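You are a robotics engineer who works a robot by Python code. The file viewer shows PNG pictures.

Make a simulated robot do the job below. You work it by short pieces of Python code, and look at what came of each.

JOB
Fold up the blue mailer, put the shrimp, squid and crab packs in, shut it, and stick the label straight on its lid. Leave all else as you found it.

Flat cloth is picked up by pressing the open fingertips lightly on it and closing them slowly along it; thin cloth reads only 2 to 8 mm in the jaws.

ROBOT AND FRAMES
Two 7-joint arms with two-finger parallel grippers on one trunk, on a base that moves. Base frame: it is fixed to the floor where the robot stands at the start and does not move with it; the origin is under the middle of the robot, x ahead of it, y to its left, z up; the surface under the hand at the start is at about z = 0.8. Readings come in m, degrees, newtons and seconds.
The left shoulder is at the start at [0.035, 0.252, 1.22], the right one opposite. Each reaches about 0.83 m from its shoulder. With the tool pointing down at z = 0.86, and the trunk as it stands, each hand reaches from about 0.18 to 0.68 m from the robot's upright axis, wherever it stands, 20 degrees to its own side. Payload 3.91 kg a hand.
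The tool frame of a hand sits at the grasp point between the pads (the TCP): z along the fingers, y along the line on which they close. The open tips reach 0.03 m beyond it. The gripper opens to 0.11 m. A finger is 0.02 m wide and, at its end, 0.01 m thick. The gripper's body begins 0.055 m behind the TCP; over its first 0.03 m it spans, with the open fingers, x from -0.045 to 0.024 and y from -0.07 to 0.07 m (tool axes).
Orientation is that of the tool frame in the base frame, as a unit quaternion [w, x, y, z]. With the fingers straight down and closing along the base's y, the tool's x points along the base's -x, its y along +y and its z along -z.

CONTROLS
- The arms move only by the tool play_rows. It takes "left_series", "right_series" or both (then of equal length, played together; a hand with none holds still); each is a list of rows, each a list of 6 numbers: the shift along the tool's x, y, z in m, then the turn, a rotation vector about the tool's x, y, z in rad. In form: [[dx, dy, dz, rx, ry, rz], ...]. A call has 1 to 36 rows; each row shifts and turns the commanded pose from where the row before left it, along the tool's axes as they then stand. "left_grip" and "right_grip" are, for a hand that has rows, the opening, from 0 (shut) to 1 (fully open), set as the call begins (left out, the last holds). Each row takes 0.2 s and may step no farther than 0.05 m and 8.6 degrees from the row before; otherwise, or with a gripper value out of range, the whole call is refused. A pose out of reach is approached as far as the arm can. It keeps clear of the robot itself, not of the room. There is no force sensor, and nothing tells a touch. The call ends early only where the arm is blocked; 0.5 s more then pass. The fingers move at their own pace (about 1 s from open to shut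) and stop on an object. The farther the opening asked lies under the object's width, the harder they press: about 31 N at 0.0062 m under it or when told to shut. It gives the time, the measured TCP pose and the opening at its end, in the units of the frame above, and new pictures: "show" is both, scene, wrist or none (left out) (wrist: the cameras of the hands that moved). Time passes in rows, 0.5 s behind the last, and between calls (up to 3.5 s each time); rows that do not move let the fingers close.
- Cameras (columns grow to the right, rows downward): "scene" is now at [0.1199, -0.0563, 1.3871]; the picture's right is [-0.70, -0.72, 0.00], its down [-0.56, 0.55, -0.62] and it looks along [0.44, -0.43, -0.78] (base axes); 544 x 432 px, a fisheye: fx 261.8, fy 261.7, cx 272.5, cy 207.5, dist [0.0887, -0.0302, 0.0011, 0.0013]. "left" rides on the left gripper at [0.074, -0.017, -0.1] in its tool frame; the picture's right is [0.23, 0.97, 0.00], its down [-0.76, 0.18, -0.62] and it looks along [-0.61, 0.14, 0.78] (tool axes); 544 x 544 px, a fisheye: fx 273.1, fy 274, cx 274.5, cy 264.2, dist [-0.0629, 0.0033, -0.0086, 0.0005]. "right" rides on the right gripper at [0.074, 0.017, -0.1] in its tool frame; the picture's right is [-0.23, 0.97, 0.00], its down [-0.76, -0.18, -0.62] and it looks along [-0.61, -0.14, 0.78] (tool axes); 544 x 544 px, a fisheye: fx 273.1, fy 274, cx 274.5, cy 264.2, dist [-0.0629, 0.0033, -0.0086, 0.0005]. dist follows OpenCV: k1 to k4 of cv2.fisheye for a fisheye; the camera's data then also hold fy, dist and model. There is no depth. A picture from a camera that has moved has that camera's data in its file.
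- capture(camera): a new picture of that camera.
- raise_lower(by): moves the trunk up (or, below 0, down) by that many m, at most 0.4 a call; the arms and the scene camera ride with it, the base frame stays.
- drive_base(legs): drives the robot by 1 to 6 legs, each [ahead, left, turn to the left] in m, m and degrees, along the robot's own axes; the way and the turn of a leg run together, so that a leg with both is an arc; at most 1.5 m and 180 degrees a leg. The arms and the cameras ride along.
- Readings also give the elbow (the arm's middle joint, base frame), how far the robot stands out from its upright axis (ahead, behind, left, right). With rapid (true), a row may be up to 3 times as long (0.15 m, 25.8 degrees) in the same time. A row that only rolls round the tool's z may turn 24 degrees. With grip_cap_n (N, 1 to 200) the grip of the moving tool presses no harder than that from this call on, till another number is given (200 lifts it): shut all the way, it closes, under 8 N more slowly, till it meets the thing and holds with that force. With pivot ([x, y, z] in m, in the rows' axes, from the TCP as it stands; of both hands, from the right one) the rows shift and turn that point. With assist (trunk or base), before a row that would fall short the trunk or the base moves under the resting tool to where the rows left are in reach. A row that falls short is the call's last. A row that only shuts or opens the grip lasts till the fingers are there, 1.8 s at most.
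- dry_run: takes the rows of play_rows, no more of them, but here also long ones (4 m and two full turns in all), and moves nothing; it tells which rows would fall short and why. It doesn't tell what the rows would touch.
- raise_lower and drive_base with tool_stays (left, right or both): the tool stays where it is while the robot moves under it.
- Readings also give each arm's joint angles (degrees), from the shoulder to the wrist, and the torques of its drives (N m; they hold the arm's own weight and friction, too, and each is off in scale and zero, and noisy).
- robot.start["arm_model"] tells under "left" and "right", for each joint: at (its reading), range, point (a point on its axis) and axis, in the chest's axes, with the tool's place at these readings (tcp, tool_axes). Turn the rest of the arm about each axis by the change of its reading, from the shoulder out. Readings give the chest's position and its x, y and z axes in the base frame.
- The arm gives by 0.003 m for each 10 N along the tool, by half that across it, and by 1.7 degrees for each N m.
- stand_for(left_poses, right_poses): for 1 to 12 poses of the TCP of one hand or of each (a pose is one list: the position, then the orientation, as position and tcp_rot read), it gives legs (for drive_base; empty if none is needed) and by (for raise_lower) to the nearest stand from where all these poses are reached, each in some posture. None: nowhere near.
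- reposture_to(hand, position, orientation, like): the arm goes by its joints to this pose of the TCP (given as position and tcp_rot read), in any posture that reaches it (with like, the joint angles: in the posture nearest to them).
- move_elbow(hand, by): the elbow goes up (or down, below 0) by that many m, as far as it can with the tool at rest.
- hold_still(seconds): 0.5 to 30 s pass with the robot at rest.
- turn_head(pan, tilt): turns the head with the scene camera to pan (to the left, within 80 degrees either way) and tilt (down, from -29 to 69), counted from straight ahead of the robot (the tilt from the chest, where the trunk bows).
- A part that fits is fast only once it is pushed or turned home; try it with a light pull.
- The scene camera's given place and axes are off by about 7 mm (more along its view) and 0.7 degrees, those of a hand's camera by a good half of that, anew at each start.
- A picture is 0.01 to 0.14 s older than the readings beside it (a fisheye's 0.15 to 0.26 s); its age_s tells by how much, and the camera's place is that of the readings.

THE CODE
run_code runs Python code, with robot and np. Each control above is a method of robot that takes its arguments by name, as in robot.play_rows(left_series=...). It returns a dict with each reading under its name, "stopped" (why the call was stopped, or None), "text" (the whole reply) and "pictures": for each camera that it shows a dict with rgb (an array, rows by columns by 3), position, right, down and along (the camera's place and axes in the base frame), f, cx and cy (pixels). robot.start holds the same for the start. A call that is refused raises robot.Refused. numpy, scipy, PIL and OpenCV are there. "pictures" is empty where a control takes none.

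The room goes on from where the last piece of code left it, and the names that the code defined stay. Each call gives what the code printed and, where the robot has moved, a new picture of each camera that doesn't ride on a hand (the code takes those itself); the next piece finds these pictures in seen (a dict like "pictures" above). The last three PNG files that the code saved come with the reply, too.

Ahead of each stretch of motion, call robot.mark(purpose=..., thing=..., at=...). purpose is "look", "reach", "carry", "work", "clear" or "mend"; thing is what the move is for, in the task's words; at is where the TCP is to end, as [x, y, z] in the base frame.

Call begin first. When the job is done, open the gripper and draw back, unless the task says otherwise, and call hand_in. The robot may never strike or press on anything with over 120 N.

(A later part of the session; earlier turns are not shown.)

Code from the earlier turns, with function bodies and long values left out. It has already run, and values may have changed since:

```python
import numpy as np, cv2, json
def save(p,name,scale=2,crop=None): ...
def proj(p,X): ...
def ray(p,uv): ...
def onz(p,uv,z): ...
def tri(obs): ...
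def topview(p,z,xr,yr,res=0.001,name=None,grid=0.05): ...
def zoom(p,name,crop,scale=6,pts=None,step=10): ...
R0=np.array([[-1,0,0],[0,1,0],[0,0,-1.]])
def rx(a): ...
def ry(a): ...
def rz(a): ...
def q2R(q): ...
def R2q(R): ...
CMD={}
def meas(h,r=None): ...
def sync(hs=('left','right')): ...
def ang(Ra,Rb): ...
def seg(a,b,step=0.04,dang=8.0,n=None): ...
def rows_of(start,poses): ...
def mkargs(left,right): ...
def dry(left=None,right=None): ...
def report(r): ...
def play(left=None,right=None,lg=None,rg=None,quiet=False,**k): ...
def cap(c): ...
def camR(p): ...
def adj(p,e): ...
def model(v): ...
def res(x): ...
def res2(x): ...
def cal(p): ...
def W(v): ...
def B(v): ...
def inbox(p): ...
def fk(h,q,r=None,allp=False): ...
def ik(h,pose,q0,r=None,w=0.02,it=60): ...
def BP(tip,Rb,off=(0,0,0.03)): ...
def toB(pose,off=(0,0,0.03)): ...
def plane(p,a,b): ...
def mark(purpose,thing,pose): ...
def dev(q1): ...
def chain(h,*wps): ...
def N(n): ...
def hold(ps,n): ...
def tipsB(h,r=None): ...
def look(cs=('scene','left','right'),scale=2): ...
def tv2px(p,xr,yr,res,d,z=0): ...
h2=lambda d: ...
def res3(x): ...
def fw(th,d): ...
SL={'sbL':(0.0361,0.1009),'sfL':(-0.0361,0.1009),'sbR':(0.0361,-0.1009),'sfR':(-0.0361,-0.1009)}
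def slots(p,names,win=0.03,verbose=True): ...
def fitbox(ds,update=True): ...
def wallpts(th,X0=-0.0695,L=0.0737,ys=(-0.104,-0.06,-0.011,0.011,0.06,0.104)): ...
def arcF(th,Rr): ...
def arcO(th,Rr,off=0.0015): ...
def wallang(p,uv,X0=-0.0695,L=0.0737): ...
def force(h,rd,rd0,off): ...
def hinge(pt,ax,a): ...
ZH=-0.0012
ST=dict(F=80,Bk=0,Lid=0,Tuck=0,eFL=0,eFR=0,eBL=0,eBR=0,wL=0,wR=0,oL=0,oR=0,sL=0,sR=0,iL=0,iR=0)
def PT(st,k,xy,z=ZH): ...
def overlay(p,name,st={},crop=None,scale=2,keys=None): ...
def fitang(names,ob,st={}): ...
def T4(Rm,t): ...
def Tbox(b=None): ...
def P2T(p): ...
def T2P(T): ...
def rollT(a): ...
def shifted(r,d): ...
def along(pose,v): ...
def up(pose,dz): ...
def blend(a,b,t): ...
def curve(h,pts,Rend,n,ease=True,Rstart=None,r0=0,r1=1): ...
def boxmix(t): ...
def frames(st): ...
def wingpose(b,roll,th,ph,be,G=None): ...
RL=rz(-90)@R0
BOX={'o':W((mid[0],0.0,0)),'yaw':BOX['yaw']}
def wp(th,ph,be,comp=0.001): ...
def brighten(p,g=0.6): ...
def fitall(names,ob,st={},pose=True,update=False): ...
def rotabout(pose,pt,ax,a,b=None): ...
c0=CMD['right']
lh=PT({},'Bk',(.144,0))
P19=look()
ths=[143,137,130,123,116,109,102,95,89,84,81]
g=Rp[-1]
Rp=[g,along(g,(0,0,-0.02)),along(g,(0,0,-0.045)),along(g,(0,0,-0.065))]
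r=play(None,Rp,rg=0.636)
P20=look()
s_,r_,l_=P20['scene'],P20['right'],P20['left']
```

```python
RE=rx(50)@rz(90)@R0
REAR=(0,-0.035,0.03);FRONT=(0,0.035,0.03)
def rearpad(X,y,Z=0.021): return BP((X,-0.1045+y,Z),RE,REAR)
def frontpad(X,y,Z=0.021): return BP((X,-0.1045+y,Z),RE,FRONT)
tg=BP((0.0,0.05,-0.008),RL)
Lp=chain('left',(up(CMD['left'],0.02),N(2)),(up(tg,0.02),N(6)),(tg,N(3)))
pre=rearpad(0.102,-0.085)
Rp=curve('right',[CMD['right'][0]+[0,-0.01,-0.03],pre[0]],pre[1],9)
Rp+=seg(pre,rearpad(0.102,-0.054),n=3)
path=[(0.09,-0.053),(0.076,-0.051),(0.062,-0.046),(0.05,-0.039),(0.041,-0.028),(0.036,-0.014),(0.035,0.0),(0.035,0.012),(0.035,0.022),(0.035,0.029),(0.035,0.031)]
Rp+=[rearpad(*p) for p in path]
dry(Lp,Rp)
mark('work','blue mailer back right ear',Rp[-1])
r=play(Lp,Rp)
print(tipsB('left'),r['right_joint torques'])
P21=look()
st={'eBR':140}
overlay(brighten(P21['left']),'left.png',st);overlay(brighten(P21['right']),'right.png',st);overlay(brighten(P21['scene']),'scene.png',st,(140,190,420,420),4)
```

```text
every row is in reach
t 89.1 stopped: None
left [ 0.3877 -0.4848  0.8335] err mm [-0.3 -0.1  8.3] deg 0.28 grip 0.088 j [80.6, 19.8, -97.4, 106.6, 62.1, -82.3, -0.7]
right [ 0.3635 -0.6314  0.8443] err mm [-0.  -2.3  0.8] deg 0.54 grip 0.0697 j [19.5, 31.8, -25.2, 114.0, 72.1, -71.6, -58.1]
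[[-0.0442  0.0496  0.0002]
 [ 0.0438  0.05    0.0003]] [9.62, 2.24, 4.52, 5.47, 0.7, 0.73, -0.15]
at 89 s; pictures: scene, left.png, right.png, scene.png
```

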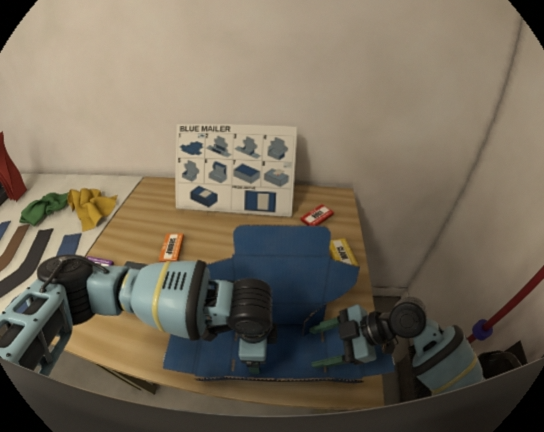

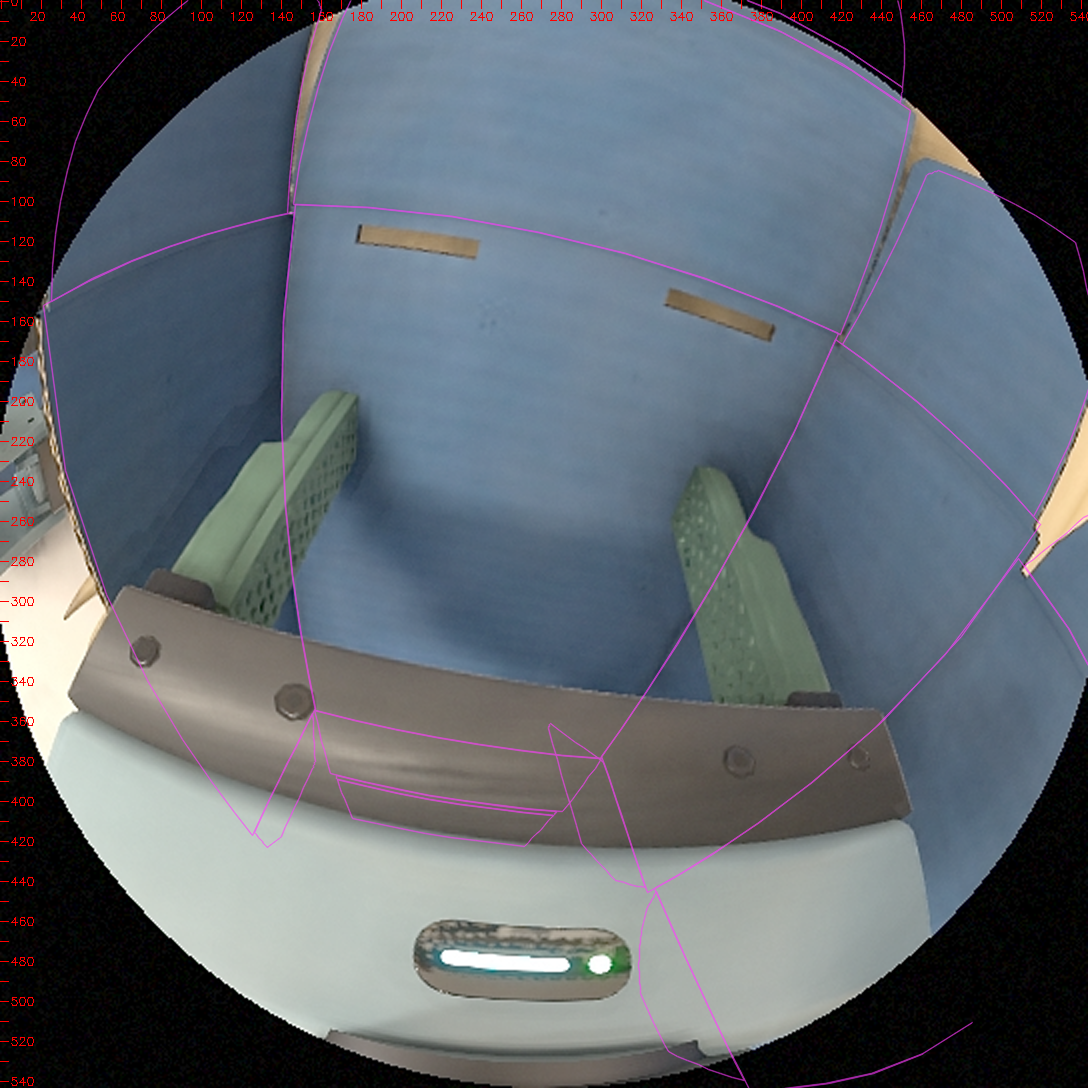

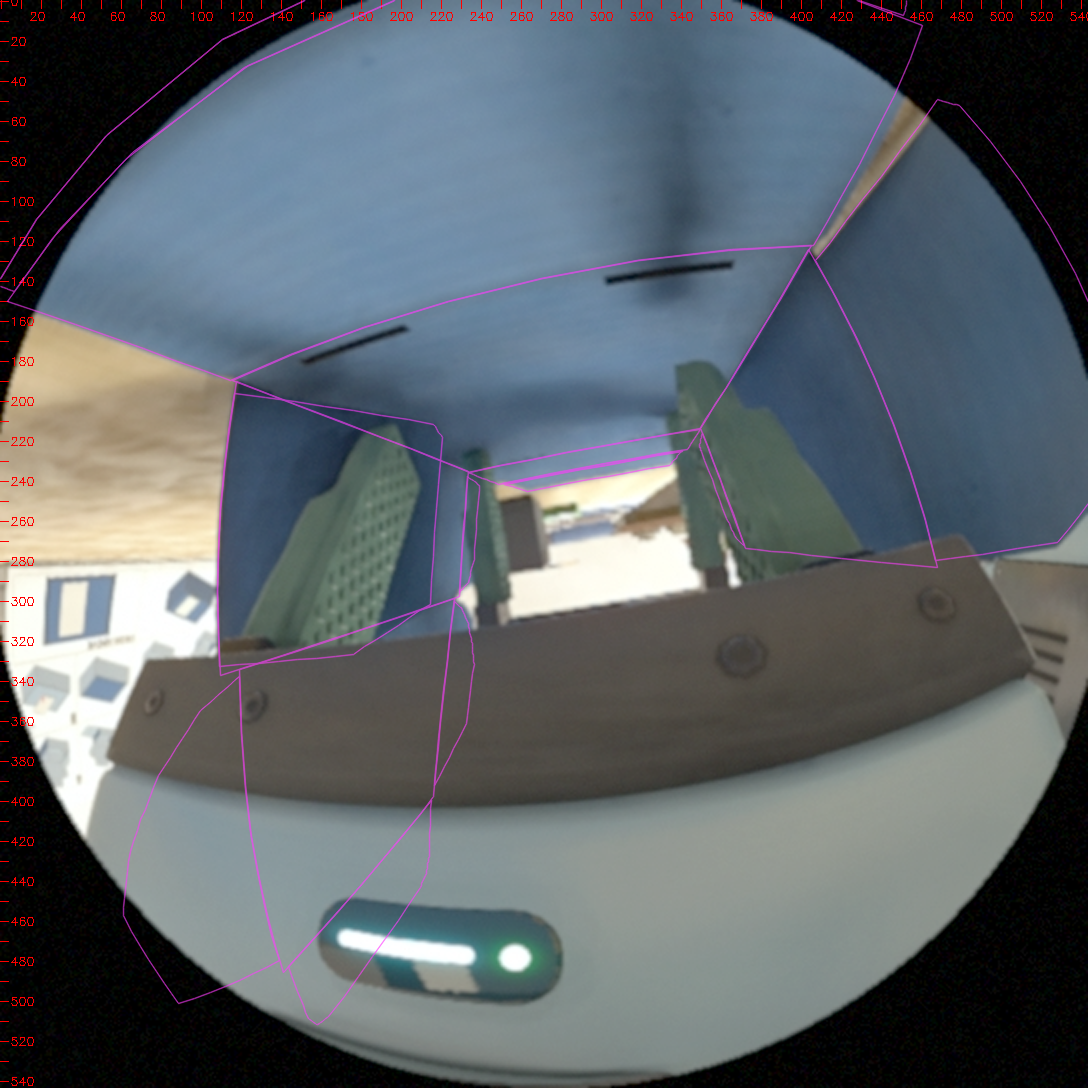

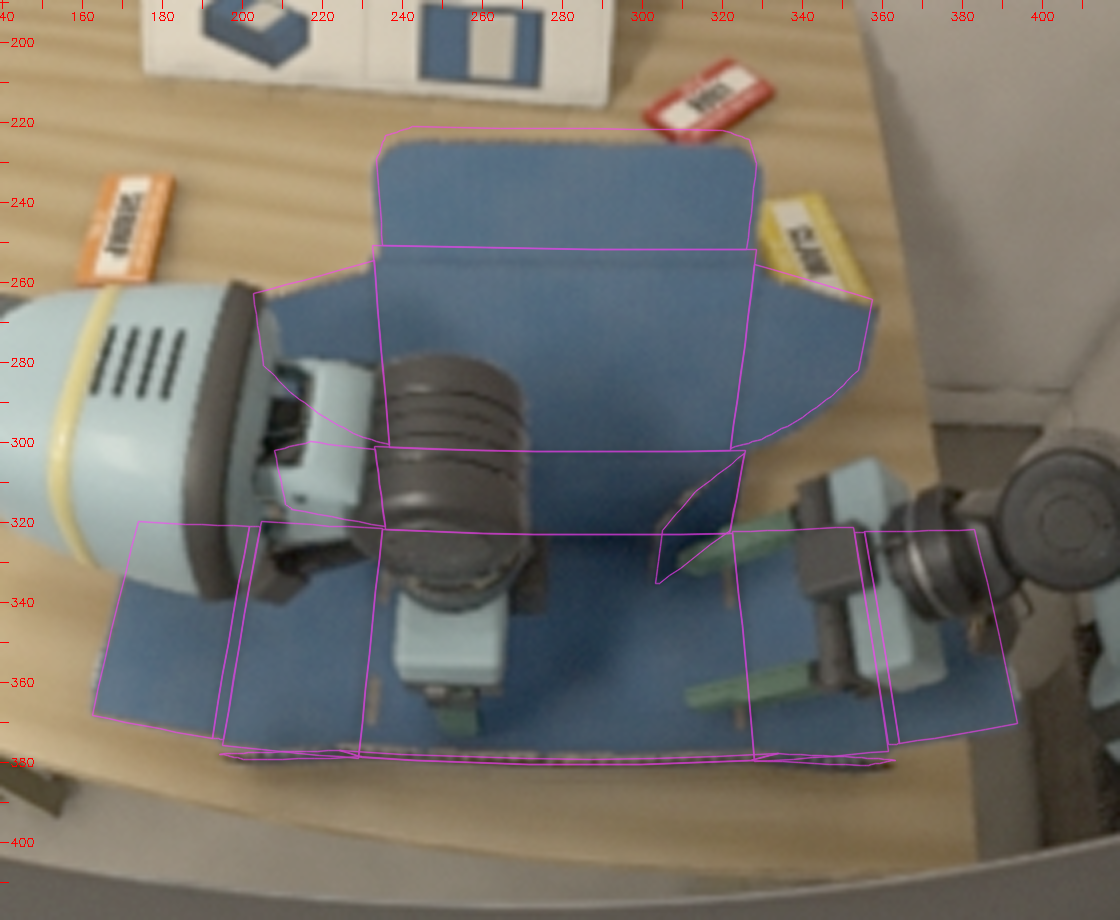

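```python
Rp=[rearpad(0.035,y) for y in (0.015,-0.01,-0.04)]+[frontpad(-0.045,-0.068),frontpad(-0.062,-0.084),frontpad(-0.085,-0.085),frontpad(-0.098,-0.074),frontpad(-0.098,-0.056)]
path=[(0.088,-0.053),(0.075,-0.051),(0.061,-0.046),(0.049,-0.039),(0.04,-0.028),(0.036,-0.014),(0.035,0.0),(0.035,0.013),(0.035,0.025),(0.035,0.034),(0.035,0.038),(0.035,0.038),(0.035,0.038)]
Rp+=[frontpad(-a,b) for a,b in path]
dry(None,Rp)
mark('work','blue mailer front right ear',Rp[-1])
r=play(None,Rp)
print(tipsB('left'),r['right_joint torques'])
P22=look()
st={'eBR':146,'eFR':146}
overlay(brighten(P22['left']),'left.png',st);overlay(brighten(P22['right']),'right.png',st);overlay(brighten(P22['scene']),'scene.png',st,(140,190,420,420),4)
```

```text
every row is in reach
t 93.4 stopped: None
left [ 0.3877 -0.4849  0.8335] err mm [-0.3 -0.2  8.3] deg 0.28 grip 0.088 j [80.5, 19.8, -97.4, 106.5, 62.1, -82.2, -0.8]
right [ 0.3642 -0.6239  0.8451] err mm [-0.5 -1.7  1.6] deg 0.32 grip 0.0697 j [20.3, 31.6, -26.7, 113.8, 71.5, -71.1, -57.2]
[[-0.0442  0.0495  0.0002]
 [ 0.0438  0.0499  0.0003]] [8.57, 2.03, 4.59, 5.86, 0.76, 0.82, -0.15]
at 93 s; pictures: scene, left.png, right.png, scene.png
```

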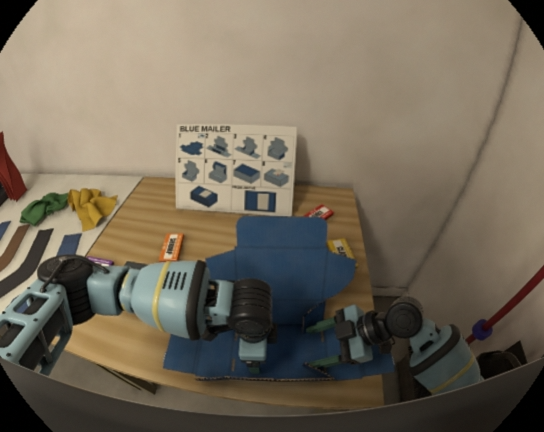

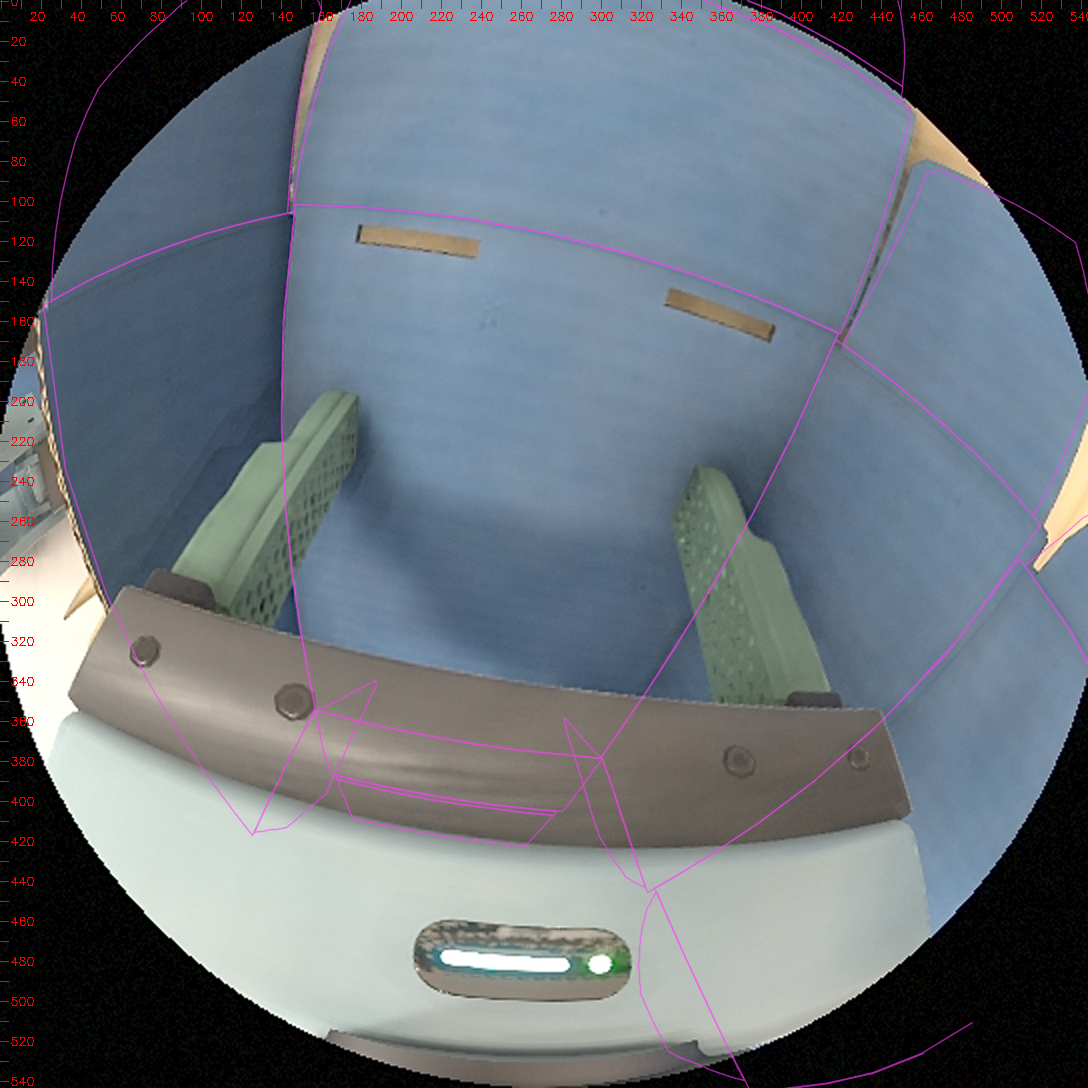

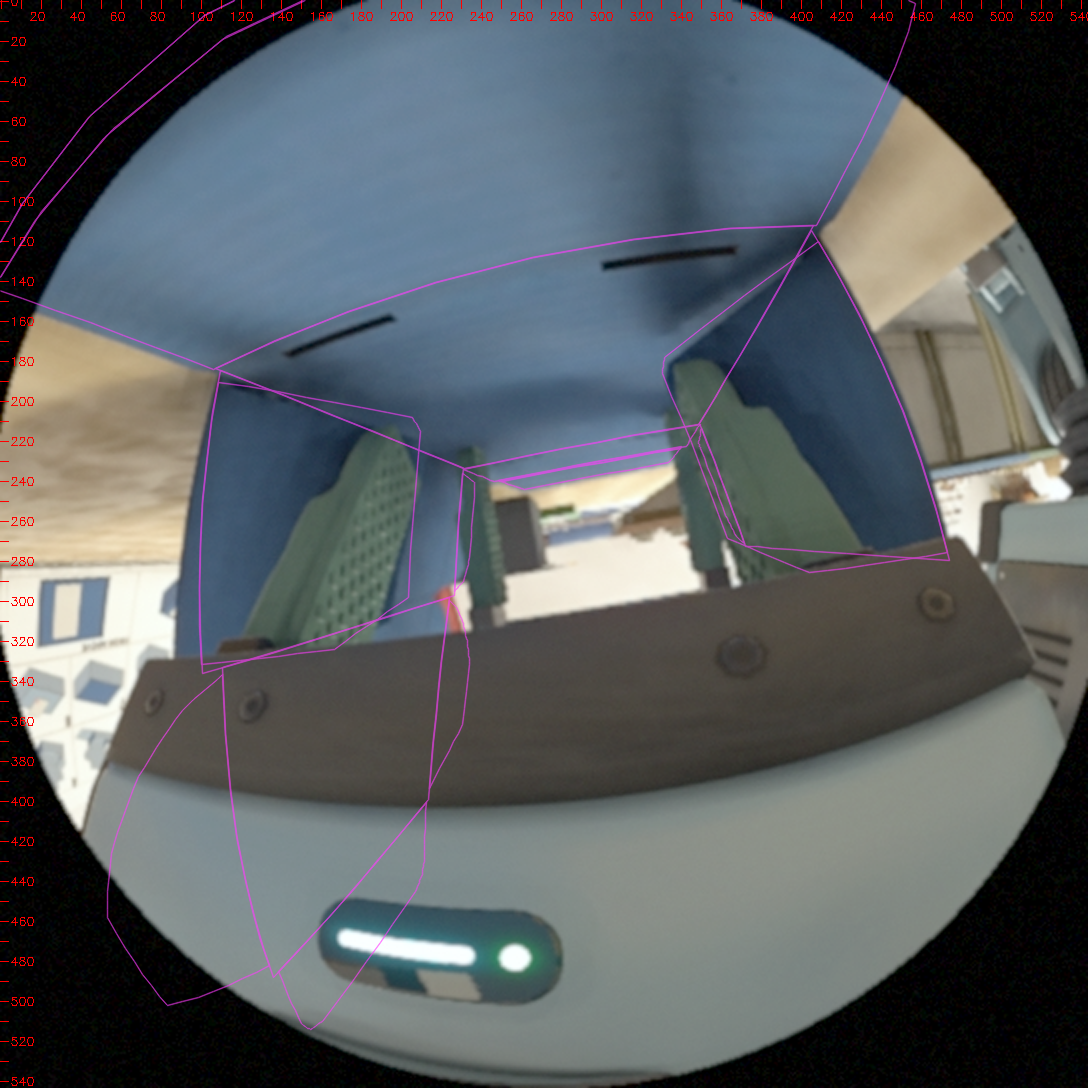

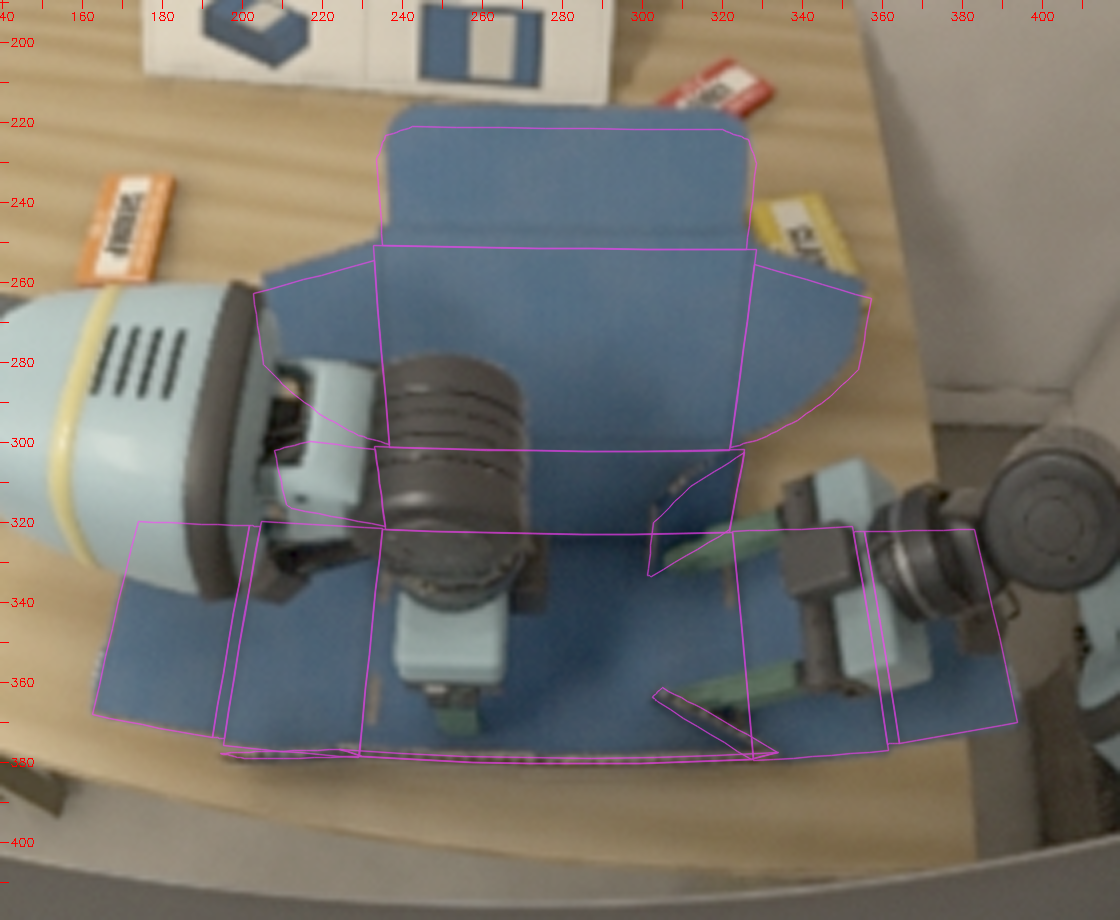

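```python
print('table right edge',onz(inbox(P20['scene']),[(372,300),(376,342),(380,385)],-0.003))
def side(s,P,tau,w,X=0.0,ref='P'):
    "s=-1 right, +1 left; P=(u,z) of the outer finger's pad tip ('P') or the inner finger's outer tip corner ('Q')"
    Rb=rx(-s*tau)@R0
    off=(0,s*w/2,0.03) if ref=='P' else ((0,-s*(w/2+0.01),0.03) if ref=='Q' else (0,0,0.03))
    return BP((X,s*(0.1065-P[0]),P[1]+ZH),Rb,off)
w=0.05
a=rearpad(0.035,-0.045,0.024)
Rp=[rearpad(0.035,0.022,0.019),rearpad(0.035,0.0,0.018),rearpad(0.035,-0.022,0.02),a]
pre=side(-1,(-0.168,0.025),45,w,ref='Q')
sv=CMD['right'];CMD['right']=a
Rp+=curve('right',[a[0]+rz(BOX['yaw'])@[0,-0.06,0.06],pre[0]+[0,0,0.04],pre[0]],pre[1],11,ease=False,r0=0.0);CMD['right']=sv
Rp+=[side(-1,p,45,w,ref='Q') for p in ((-0.167,0.0),(-0.16,-0.02),(-0.146,-0.024))]
for p_ in Rp: print(toB(p_,(0,0.025,0.03))[0],toB(p_,(0,-0.035,0.03))[0],toB(p_,(0,-0.07,-0.055))[0][2].round(3),toB(p_,(0.094,0.017,-0.1))[0][2].round(3))
print([round(ang(a_[1],b_[1]),1) for a_,b_ in zip(Rp[:-1],Rp[1:])])
dry(None,Rp);
```

```text
table right edge [[ 0.1288 -0.2465 -0.003 ]
 [ 0.012  -0.2323 -0.003 ]
 [-0.0921 -0.2227 -0.003 ]]
[-0.025  -0.0825  0.019 ] [ 0.035  -0.0825  0.019 ] 0.074 0.031
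[-0.025  -0.1045  0.018 ] [ 0.035  -0.1045  0.018 ] 0.073 0.03
[-0.025  -0.1265  0.02  ] [ 0.035  -0.1265  0.02  ] 0.075 0.032
[-0.025  -0.1495  0.024 ] [ 0.035  -0.1495  0.024 ] 0.079 0.036
[-0.0246 -0.1642  0.0404] [ 0.0348 -0.17    0.0341] 0.085 0.053
[-0.0237 -0.1798  0.052 ] [ 0.0339 -0.1913  0.0396] 0.088 0.067
[-0.0223 -0.1958  0.0593] [ 0.0323 -0.2128  0.0411] 0.087 0.078
[-0.0205 -0.2118  0.0628] [ 0.0299 -0.234   0.0392] 0.082 0.087
[-0.0184 -0.2273  0.0629] [ 0.027  -0.2543  0.0344] 0.075 0.093
[-0.0158 -0.2418  0.06  ] [ 0.0235 -0.2731  0.0272] 0.066 0.098
[-0.013  -0.2547  0.0546] [ 0.0194 -0.2897  0.0182] 0.055 0.101
[-0.01   -0.2657  0.0471] [ 0.015  -0.3037  0.0079] 0.044 0.103
[-0.0067 -0.2742  0.038 ] [ 0.0102 -0.3144 -0.0032] 0.032 0.103
[-0.0034 -0.2796  0.0277] [ 0.0052 -0.3214 -0.0145] 0.021 0.103
[ 0.     -0.2816  0.0167] [ 0.     -0.324  -0.0257] 0.01 0.103
[ 0.     -0.2806 -0.0083] [ 0.     -0.323  -0.0507] -0.015 0.078
[ 0.     -0.2736 -0.0283] [ 0.     -0.316  -0.0707] -0.035 0.058
[ 0.     -0.2596 -0.0323] [ 0.     -0.302  -0.0747] -0.039 0.054
[np.float64(0.0), np.float64(0.0), np.float64(0.0), np.float64(8.2), np.float64(8.2), np.float64(8.2), np.float64(8.2), np.float64(8.2), np.float64(8.2), np.float64(8.2), np.float64(8.2), np.float64(8.2), np.float64(8.2), np.float64(8.2), np.float64(0.0), np.float64(0.0), np.float64(0.0)]
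every row is in reach
at 93 s; pictures: scene
```

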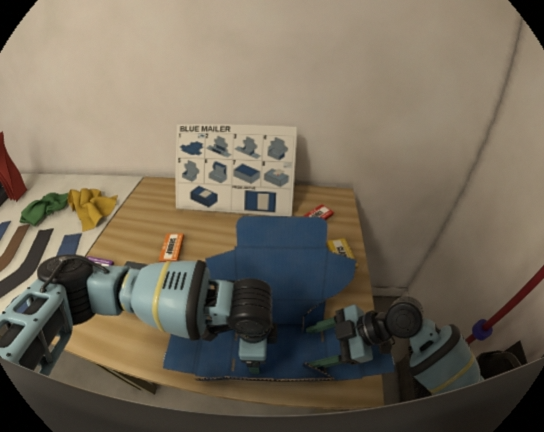

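```python
mark('reach','blue mailer right side wall',Rp[-1])
r=play(None,Rp,rg=0.455)
P23=look()
ST.update(eBR=76,eFR=76)
overlay(brighten(P23['left']),'left.png');overlay(brighten(P23['right']),'right.png');overlay(brighten(P23['scene']),'scene.png',{},(200,200,440,400),5)
```

```text
t 97.5 stopped: None
left [ 0.3877 -0.485   0.8335] err mm [-0.3 -0.3  8.3] deg 0.28 grip 0.088 j [80.7, 19.8, -97.3, 106.7, 62.1, -82.3, -0.7]
right [ 0.3301 -0.8301  0.7755] err mm [ 0.2 -1.8  1. ] deg 0.1 grip 0.0496 j [10.7, 45.9, -10.8, 94.8, 89.7, -74.4, 1.7]
at 98 s; pictures: scene, left.png, right.png, scene.png
```

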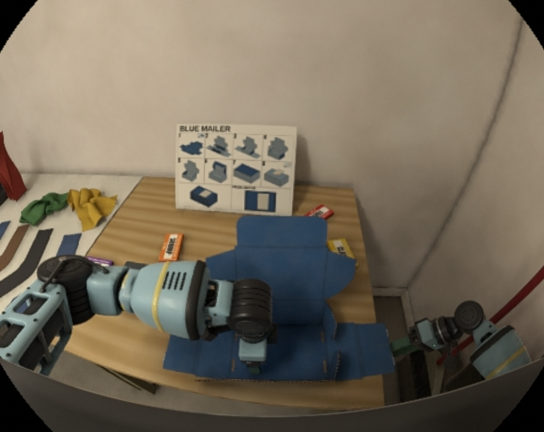

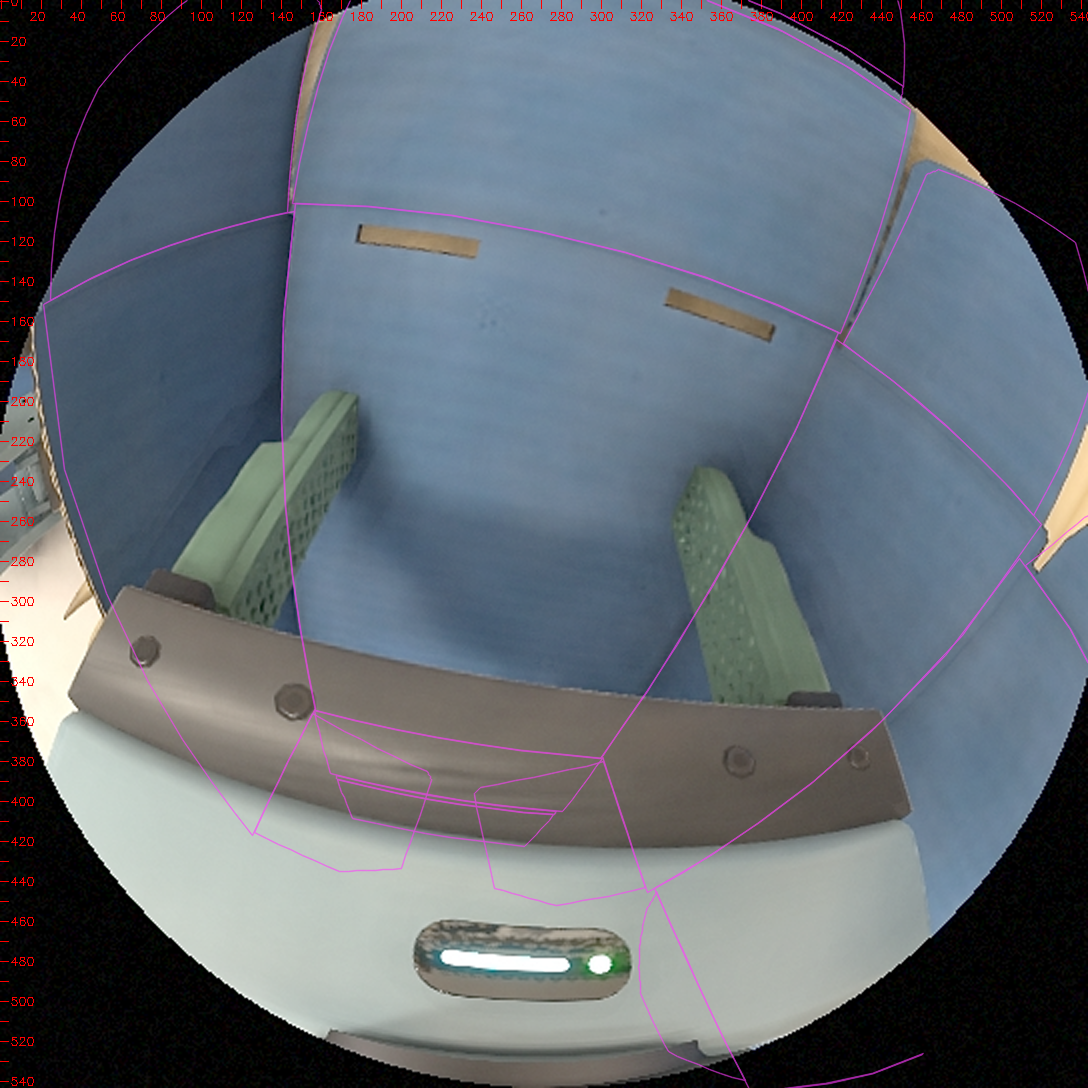

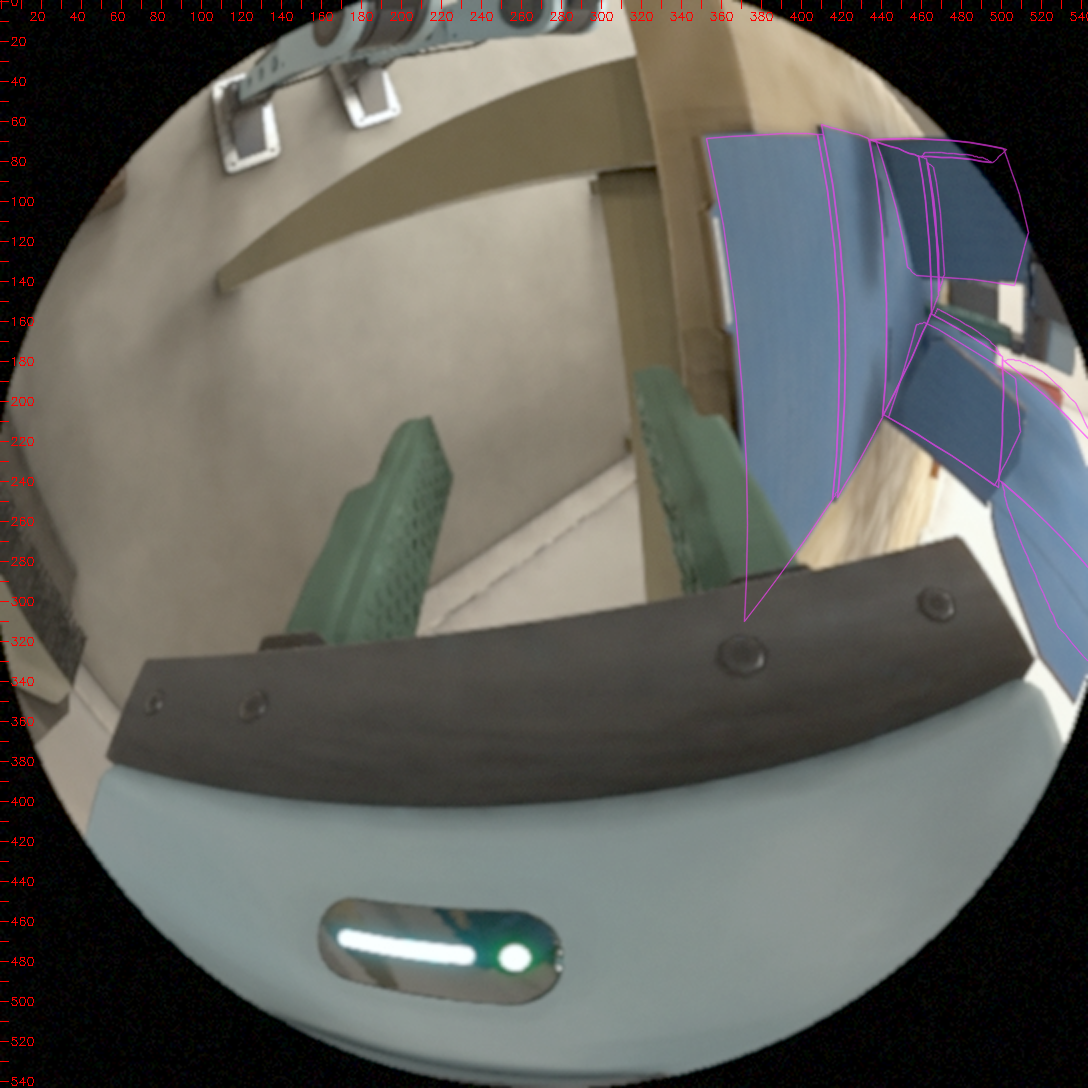

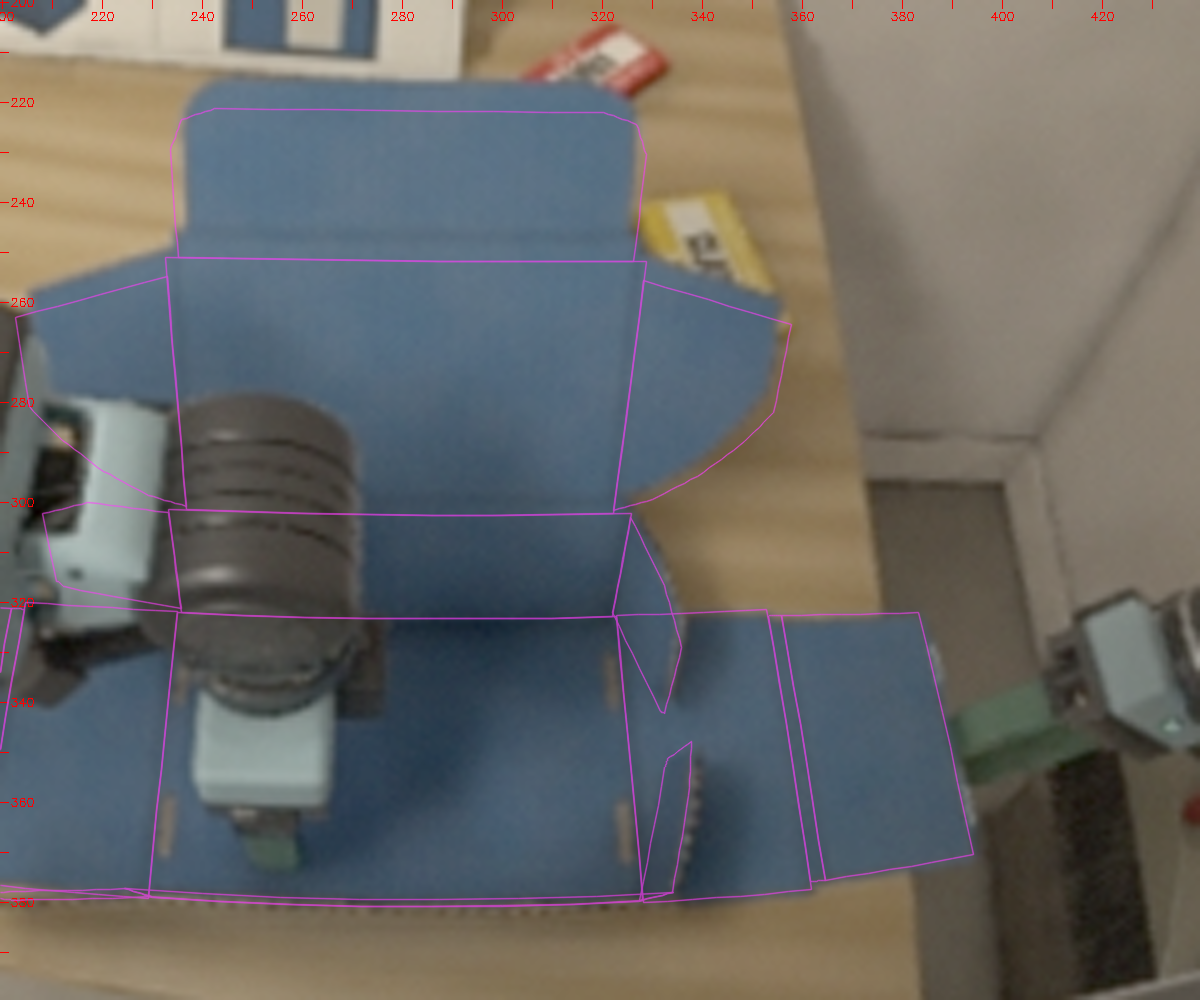

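```python
ST.update(Bk=71,Lid=-5,F=77.5,eBR=73,eFR=73)
Qs=[(-0.144,-0.008),(-0.143,0.012),(-0.138,0.034),(-0.127,0.056),(-0.11,0.077),(-0.088,0.093),(-0.062,0.101),(-0.035,0.102),(-0.01,0.102),(0.012,0.102),(0.028,0.103),(0.038,0.104)]
Rp=[side(-1,p,45,w,ref='Q') for p in Qs]
dry(None,Rp)
mark('work','blue mailer right side wall',Rp[-1])
r=play(None,Rp)
print(r['right_joint torques'])
P24=look()
st=dict(oR=87,sR=33,iR=33,eBR=88,eFR=88)
overlay(brighten(P24['left']),'left.png',st);overlay(brighten(P24['right']),'right.png',st);overlay(brighten(P24['scene']),'scene.png',st,(200,200,440,400),5)
```

```text
every row is in reach
t 100.3 stopped: None
left [ 0.3877 -0.4851  0.8335] err mm [-0.3 -0.4  8.3] deg 0.28 grip 0.088 j [80.6, 19.8, -97.4, 106.6, 62.1, -82.2, -0.8]
right [ 0.3599 -0.6489  0.9043] err mm [-0.7 -2.   1.8] deg 0.26 grip 0.0489 j [25.4, 37.4, -25.0, 123.0, 72.9, -78.3, 44.2]
[11.08, 1.77, 4.69, 5.54, 0.99, 1.46, -0.11]
at 100 s; pictures: scene, left.png, right.png, scene.png
```

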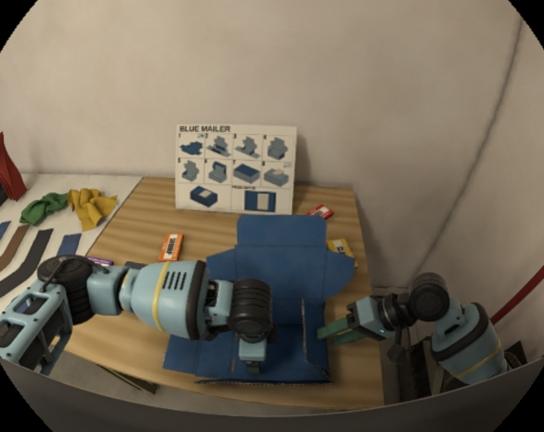

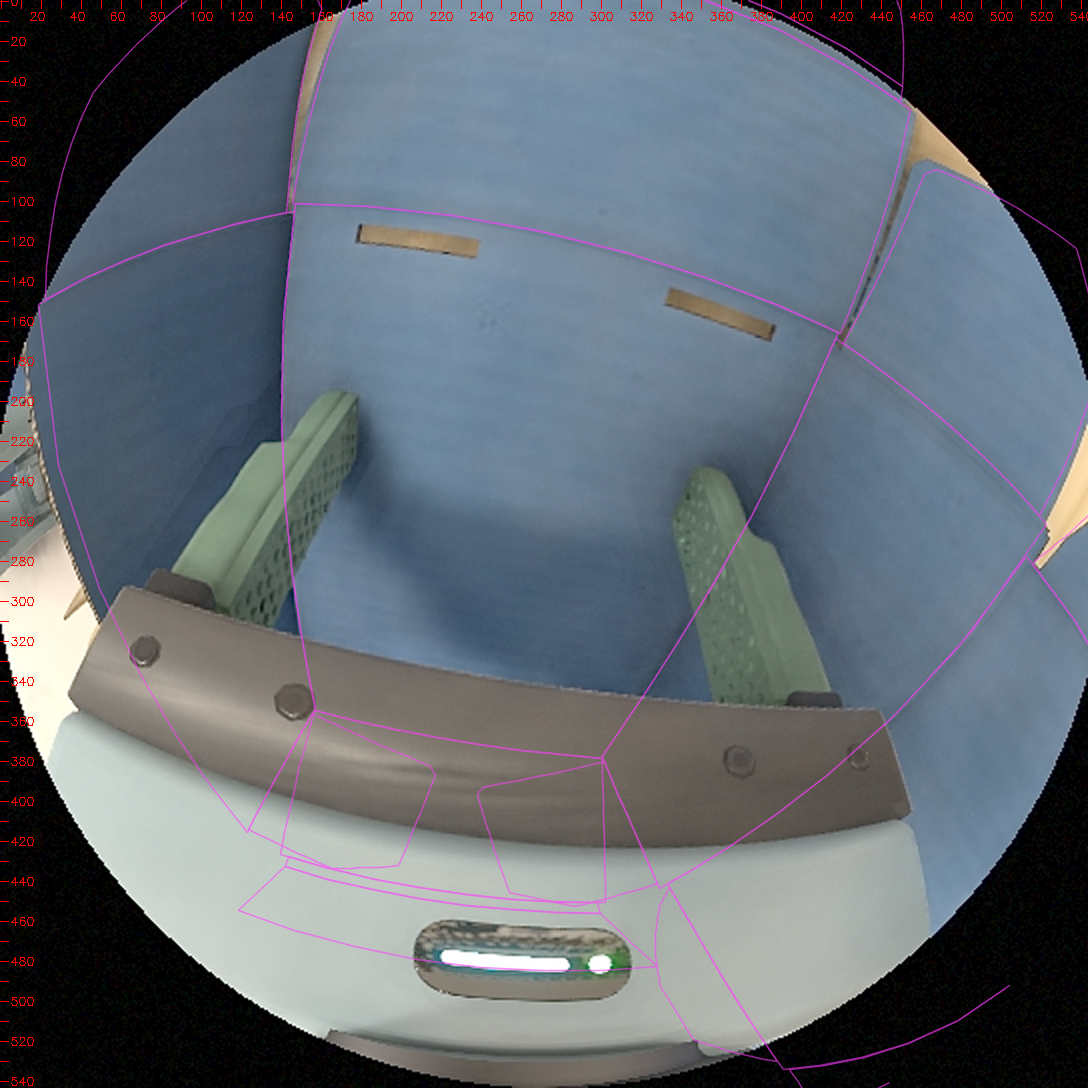

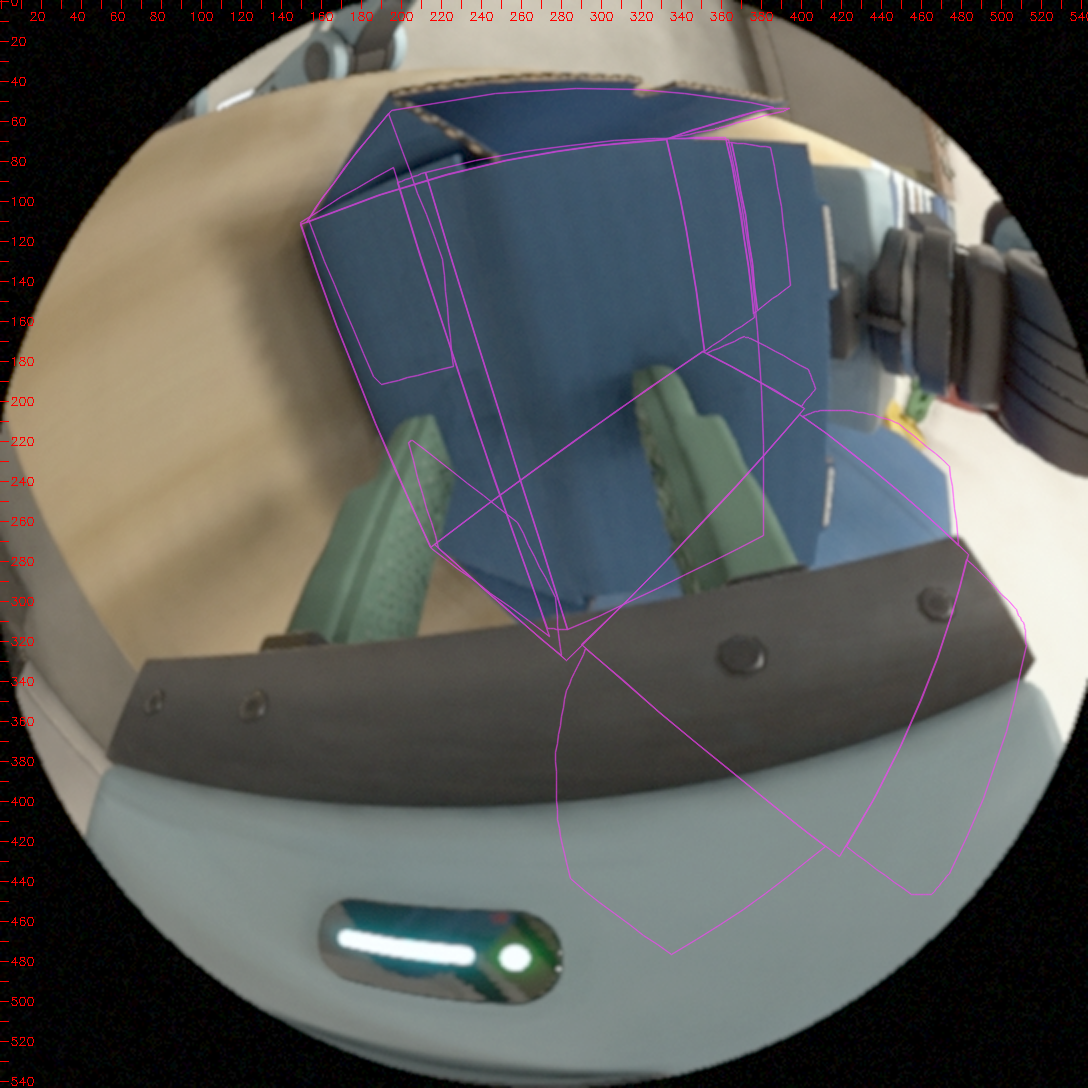

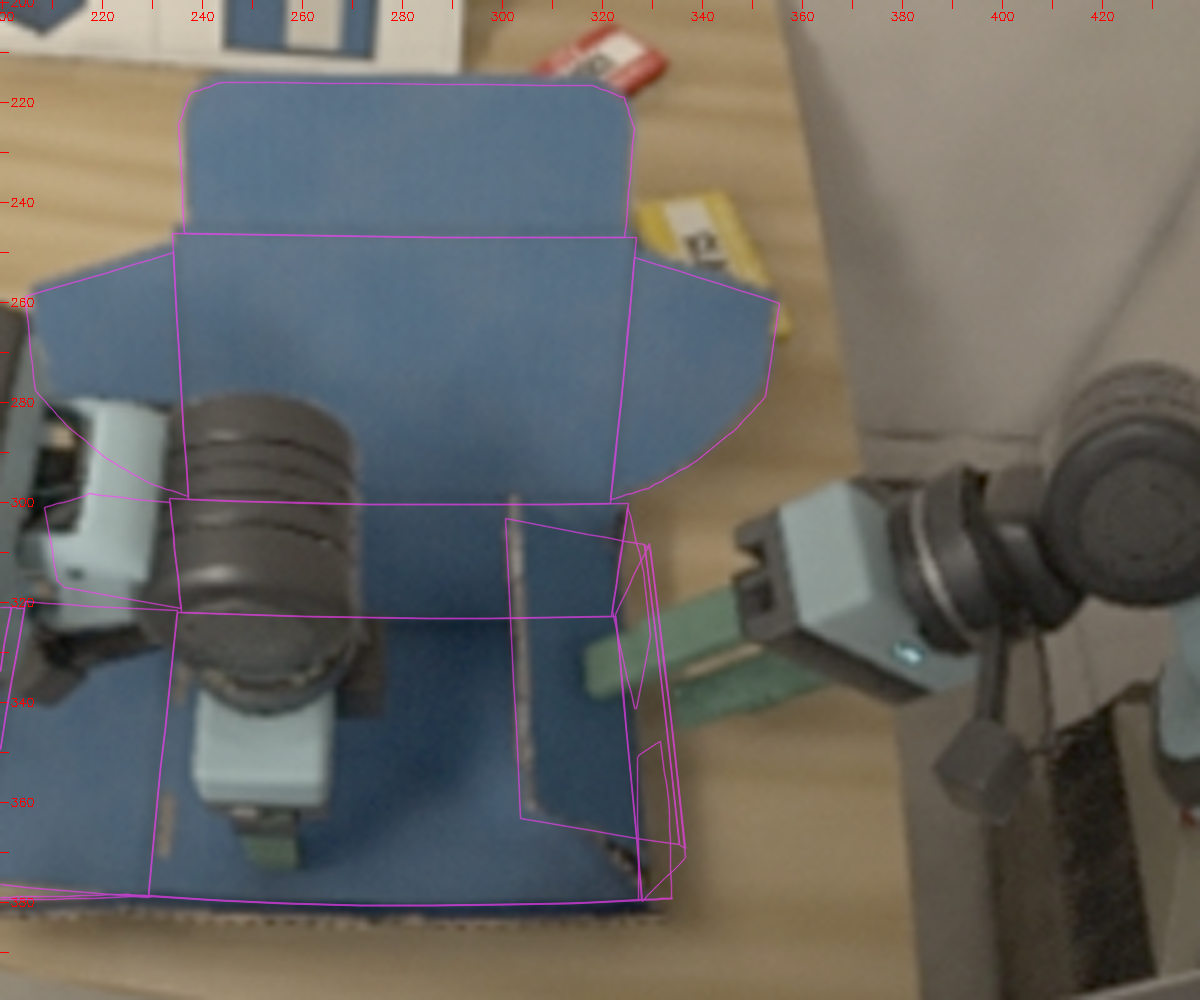

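```python
s_,r_,l_=P24['scene'],P24['right'],P24['left']
ST.update(oR=100,sR=20,iR=20,eBR=100,eFR=100)
fitall(['oR','sR','iR','F','Bk'],[(r_,'oR',(-.0702,-.1824),(229,77.5)),(r_,'oR',(.0702,-.1824),(294,299)),(r_,'iR',(-.0628,-.2614),(403,72)),(r_,'F',(-.1432,-.1045),(194,46)),(r_,'base',(-.0702,-.1065),(150,110)),
(s_,'iR',(.0628,-.2614),(302.3,298.5)),(s_,'iR',(-.0628,-.2614),(305.5,361)),(s_,'Lid',(.279,.095),(234.5,245)),(s_,'wR',(.247,-.1617),(355.5,258.5))],pose=False,update=True)
overlay(brighten(P24['right']),'right.png',{},(120,20,460,340),3,keys=['oR','sR','iR','F','eFR']);zoom(brighten(P24['right']),'a.png',(140,20,340,160),6);
print(toB(meas('right'),(0,-0.025,0.03))[0],toB(meas('right'),(0,0.025,0.03))[0],PT({},'oR',(0,-.1824)),PT({},'iR',(0,-.1892)),PT({},'iR',(0,-.2614)))
```

```text
dx,dy mm, yaw [ 0.  0. -0.] {'oR': 101.0, 'sR': -6.8, 'iR': 37.0, 'F': 73.6, 'Bk': 69.5} res [ 0.2 -0.9 -0.7 -0.  -0.3 -1.2 -0.9  0.5 -0.1  0.4 -0.3 -0.4 -0.  -1.2
  0.4 -0.  -0.7  0.5]
[-0.0003 -0.1132  0.0622] [-0.0003 -0.0777  0.0974] [ 0.     -0.0921  0.0733] [ 0.     -0.0916  0.0801] [ 0.     -0.0441  0.1345]
at 100 s; pictures: right.png, a.png
```

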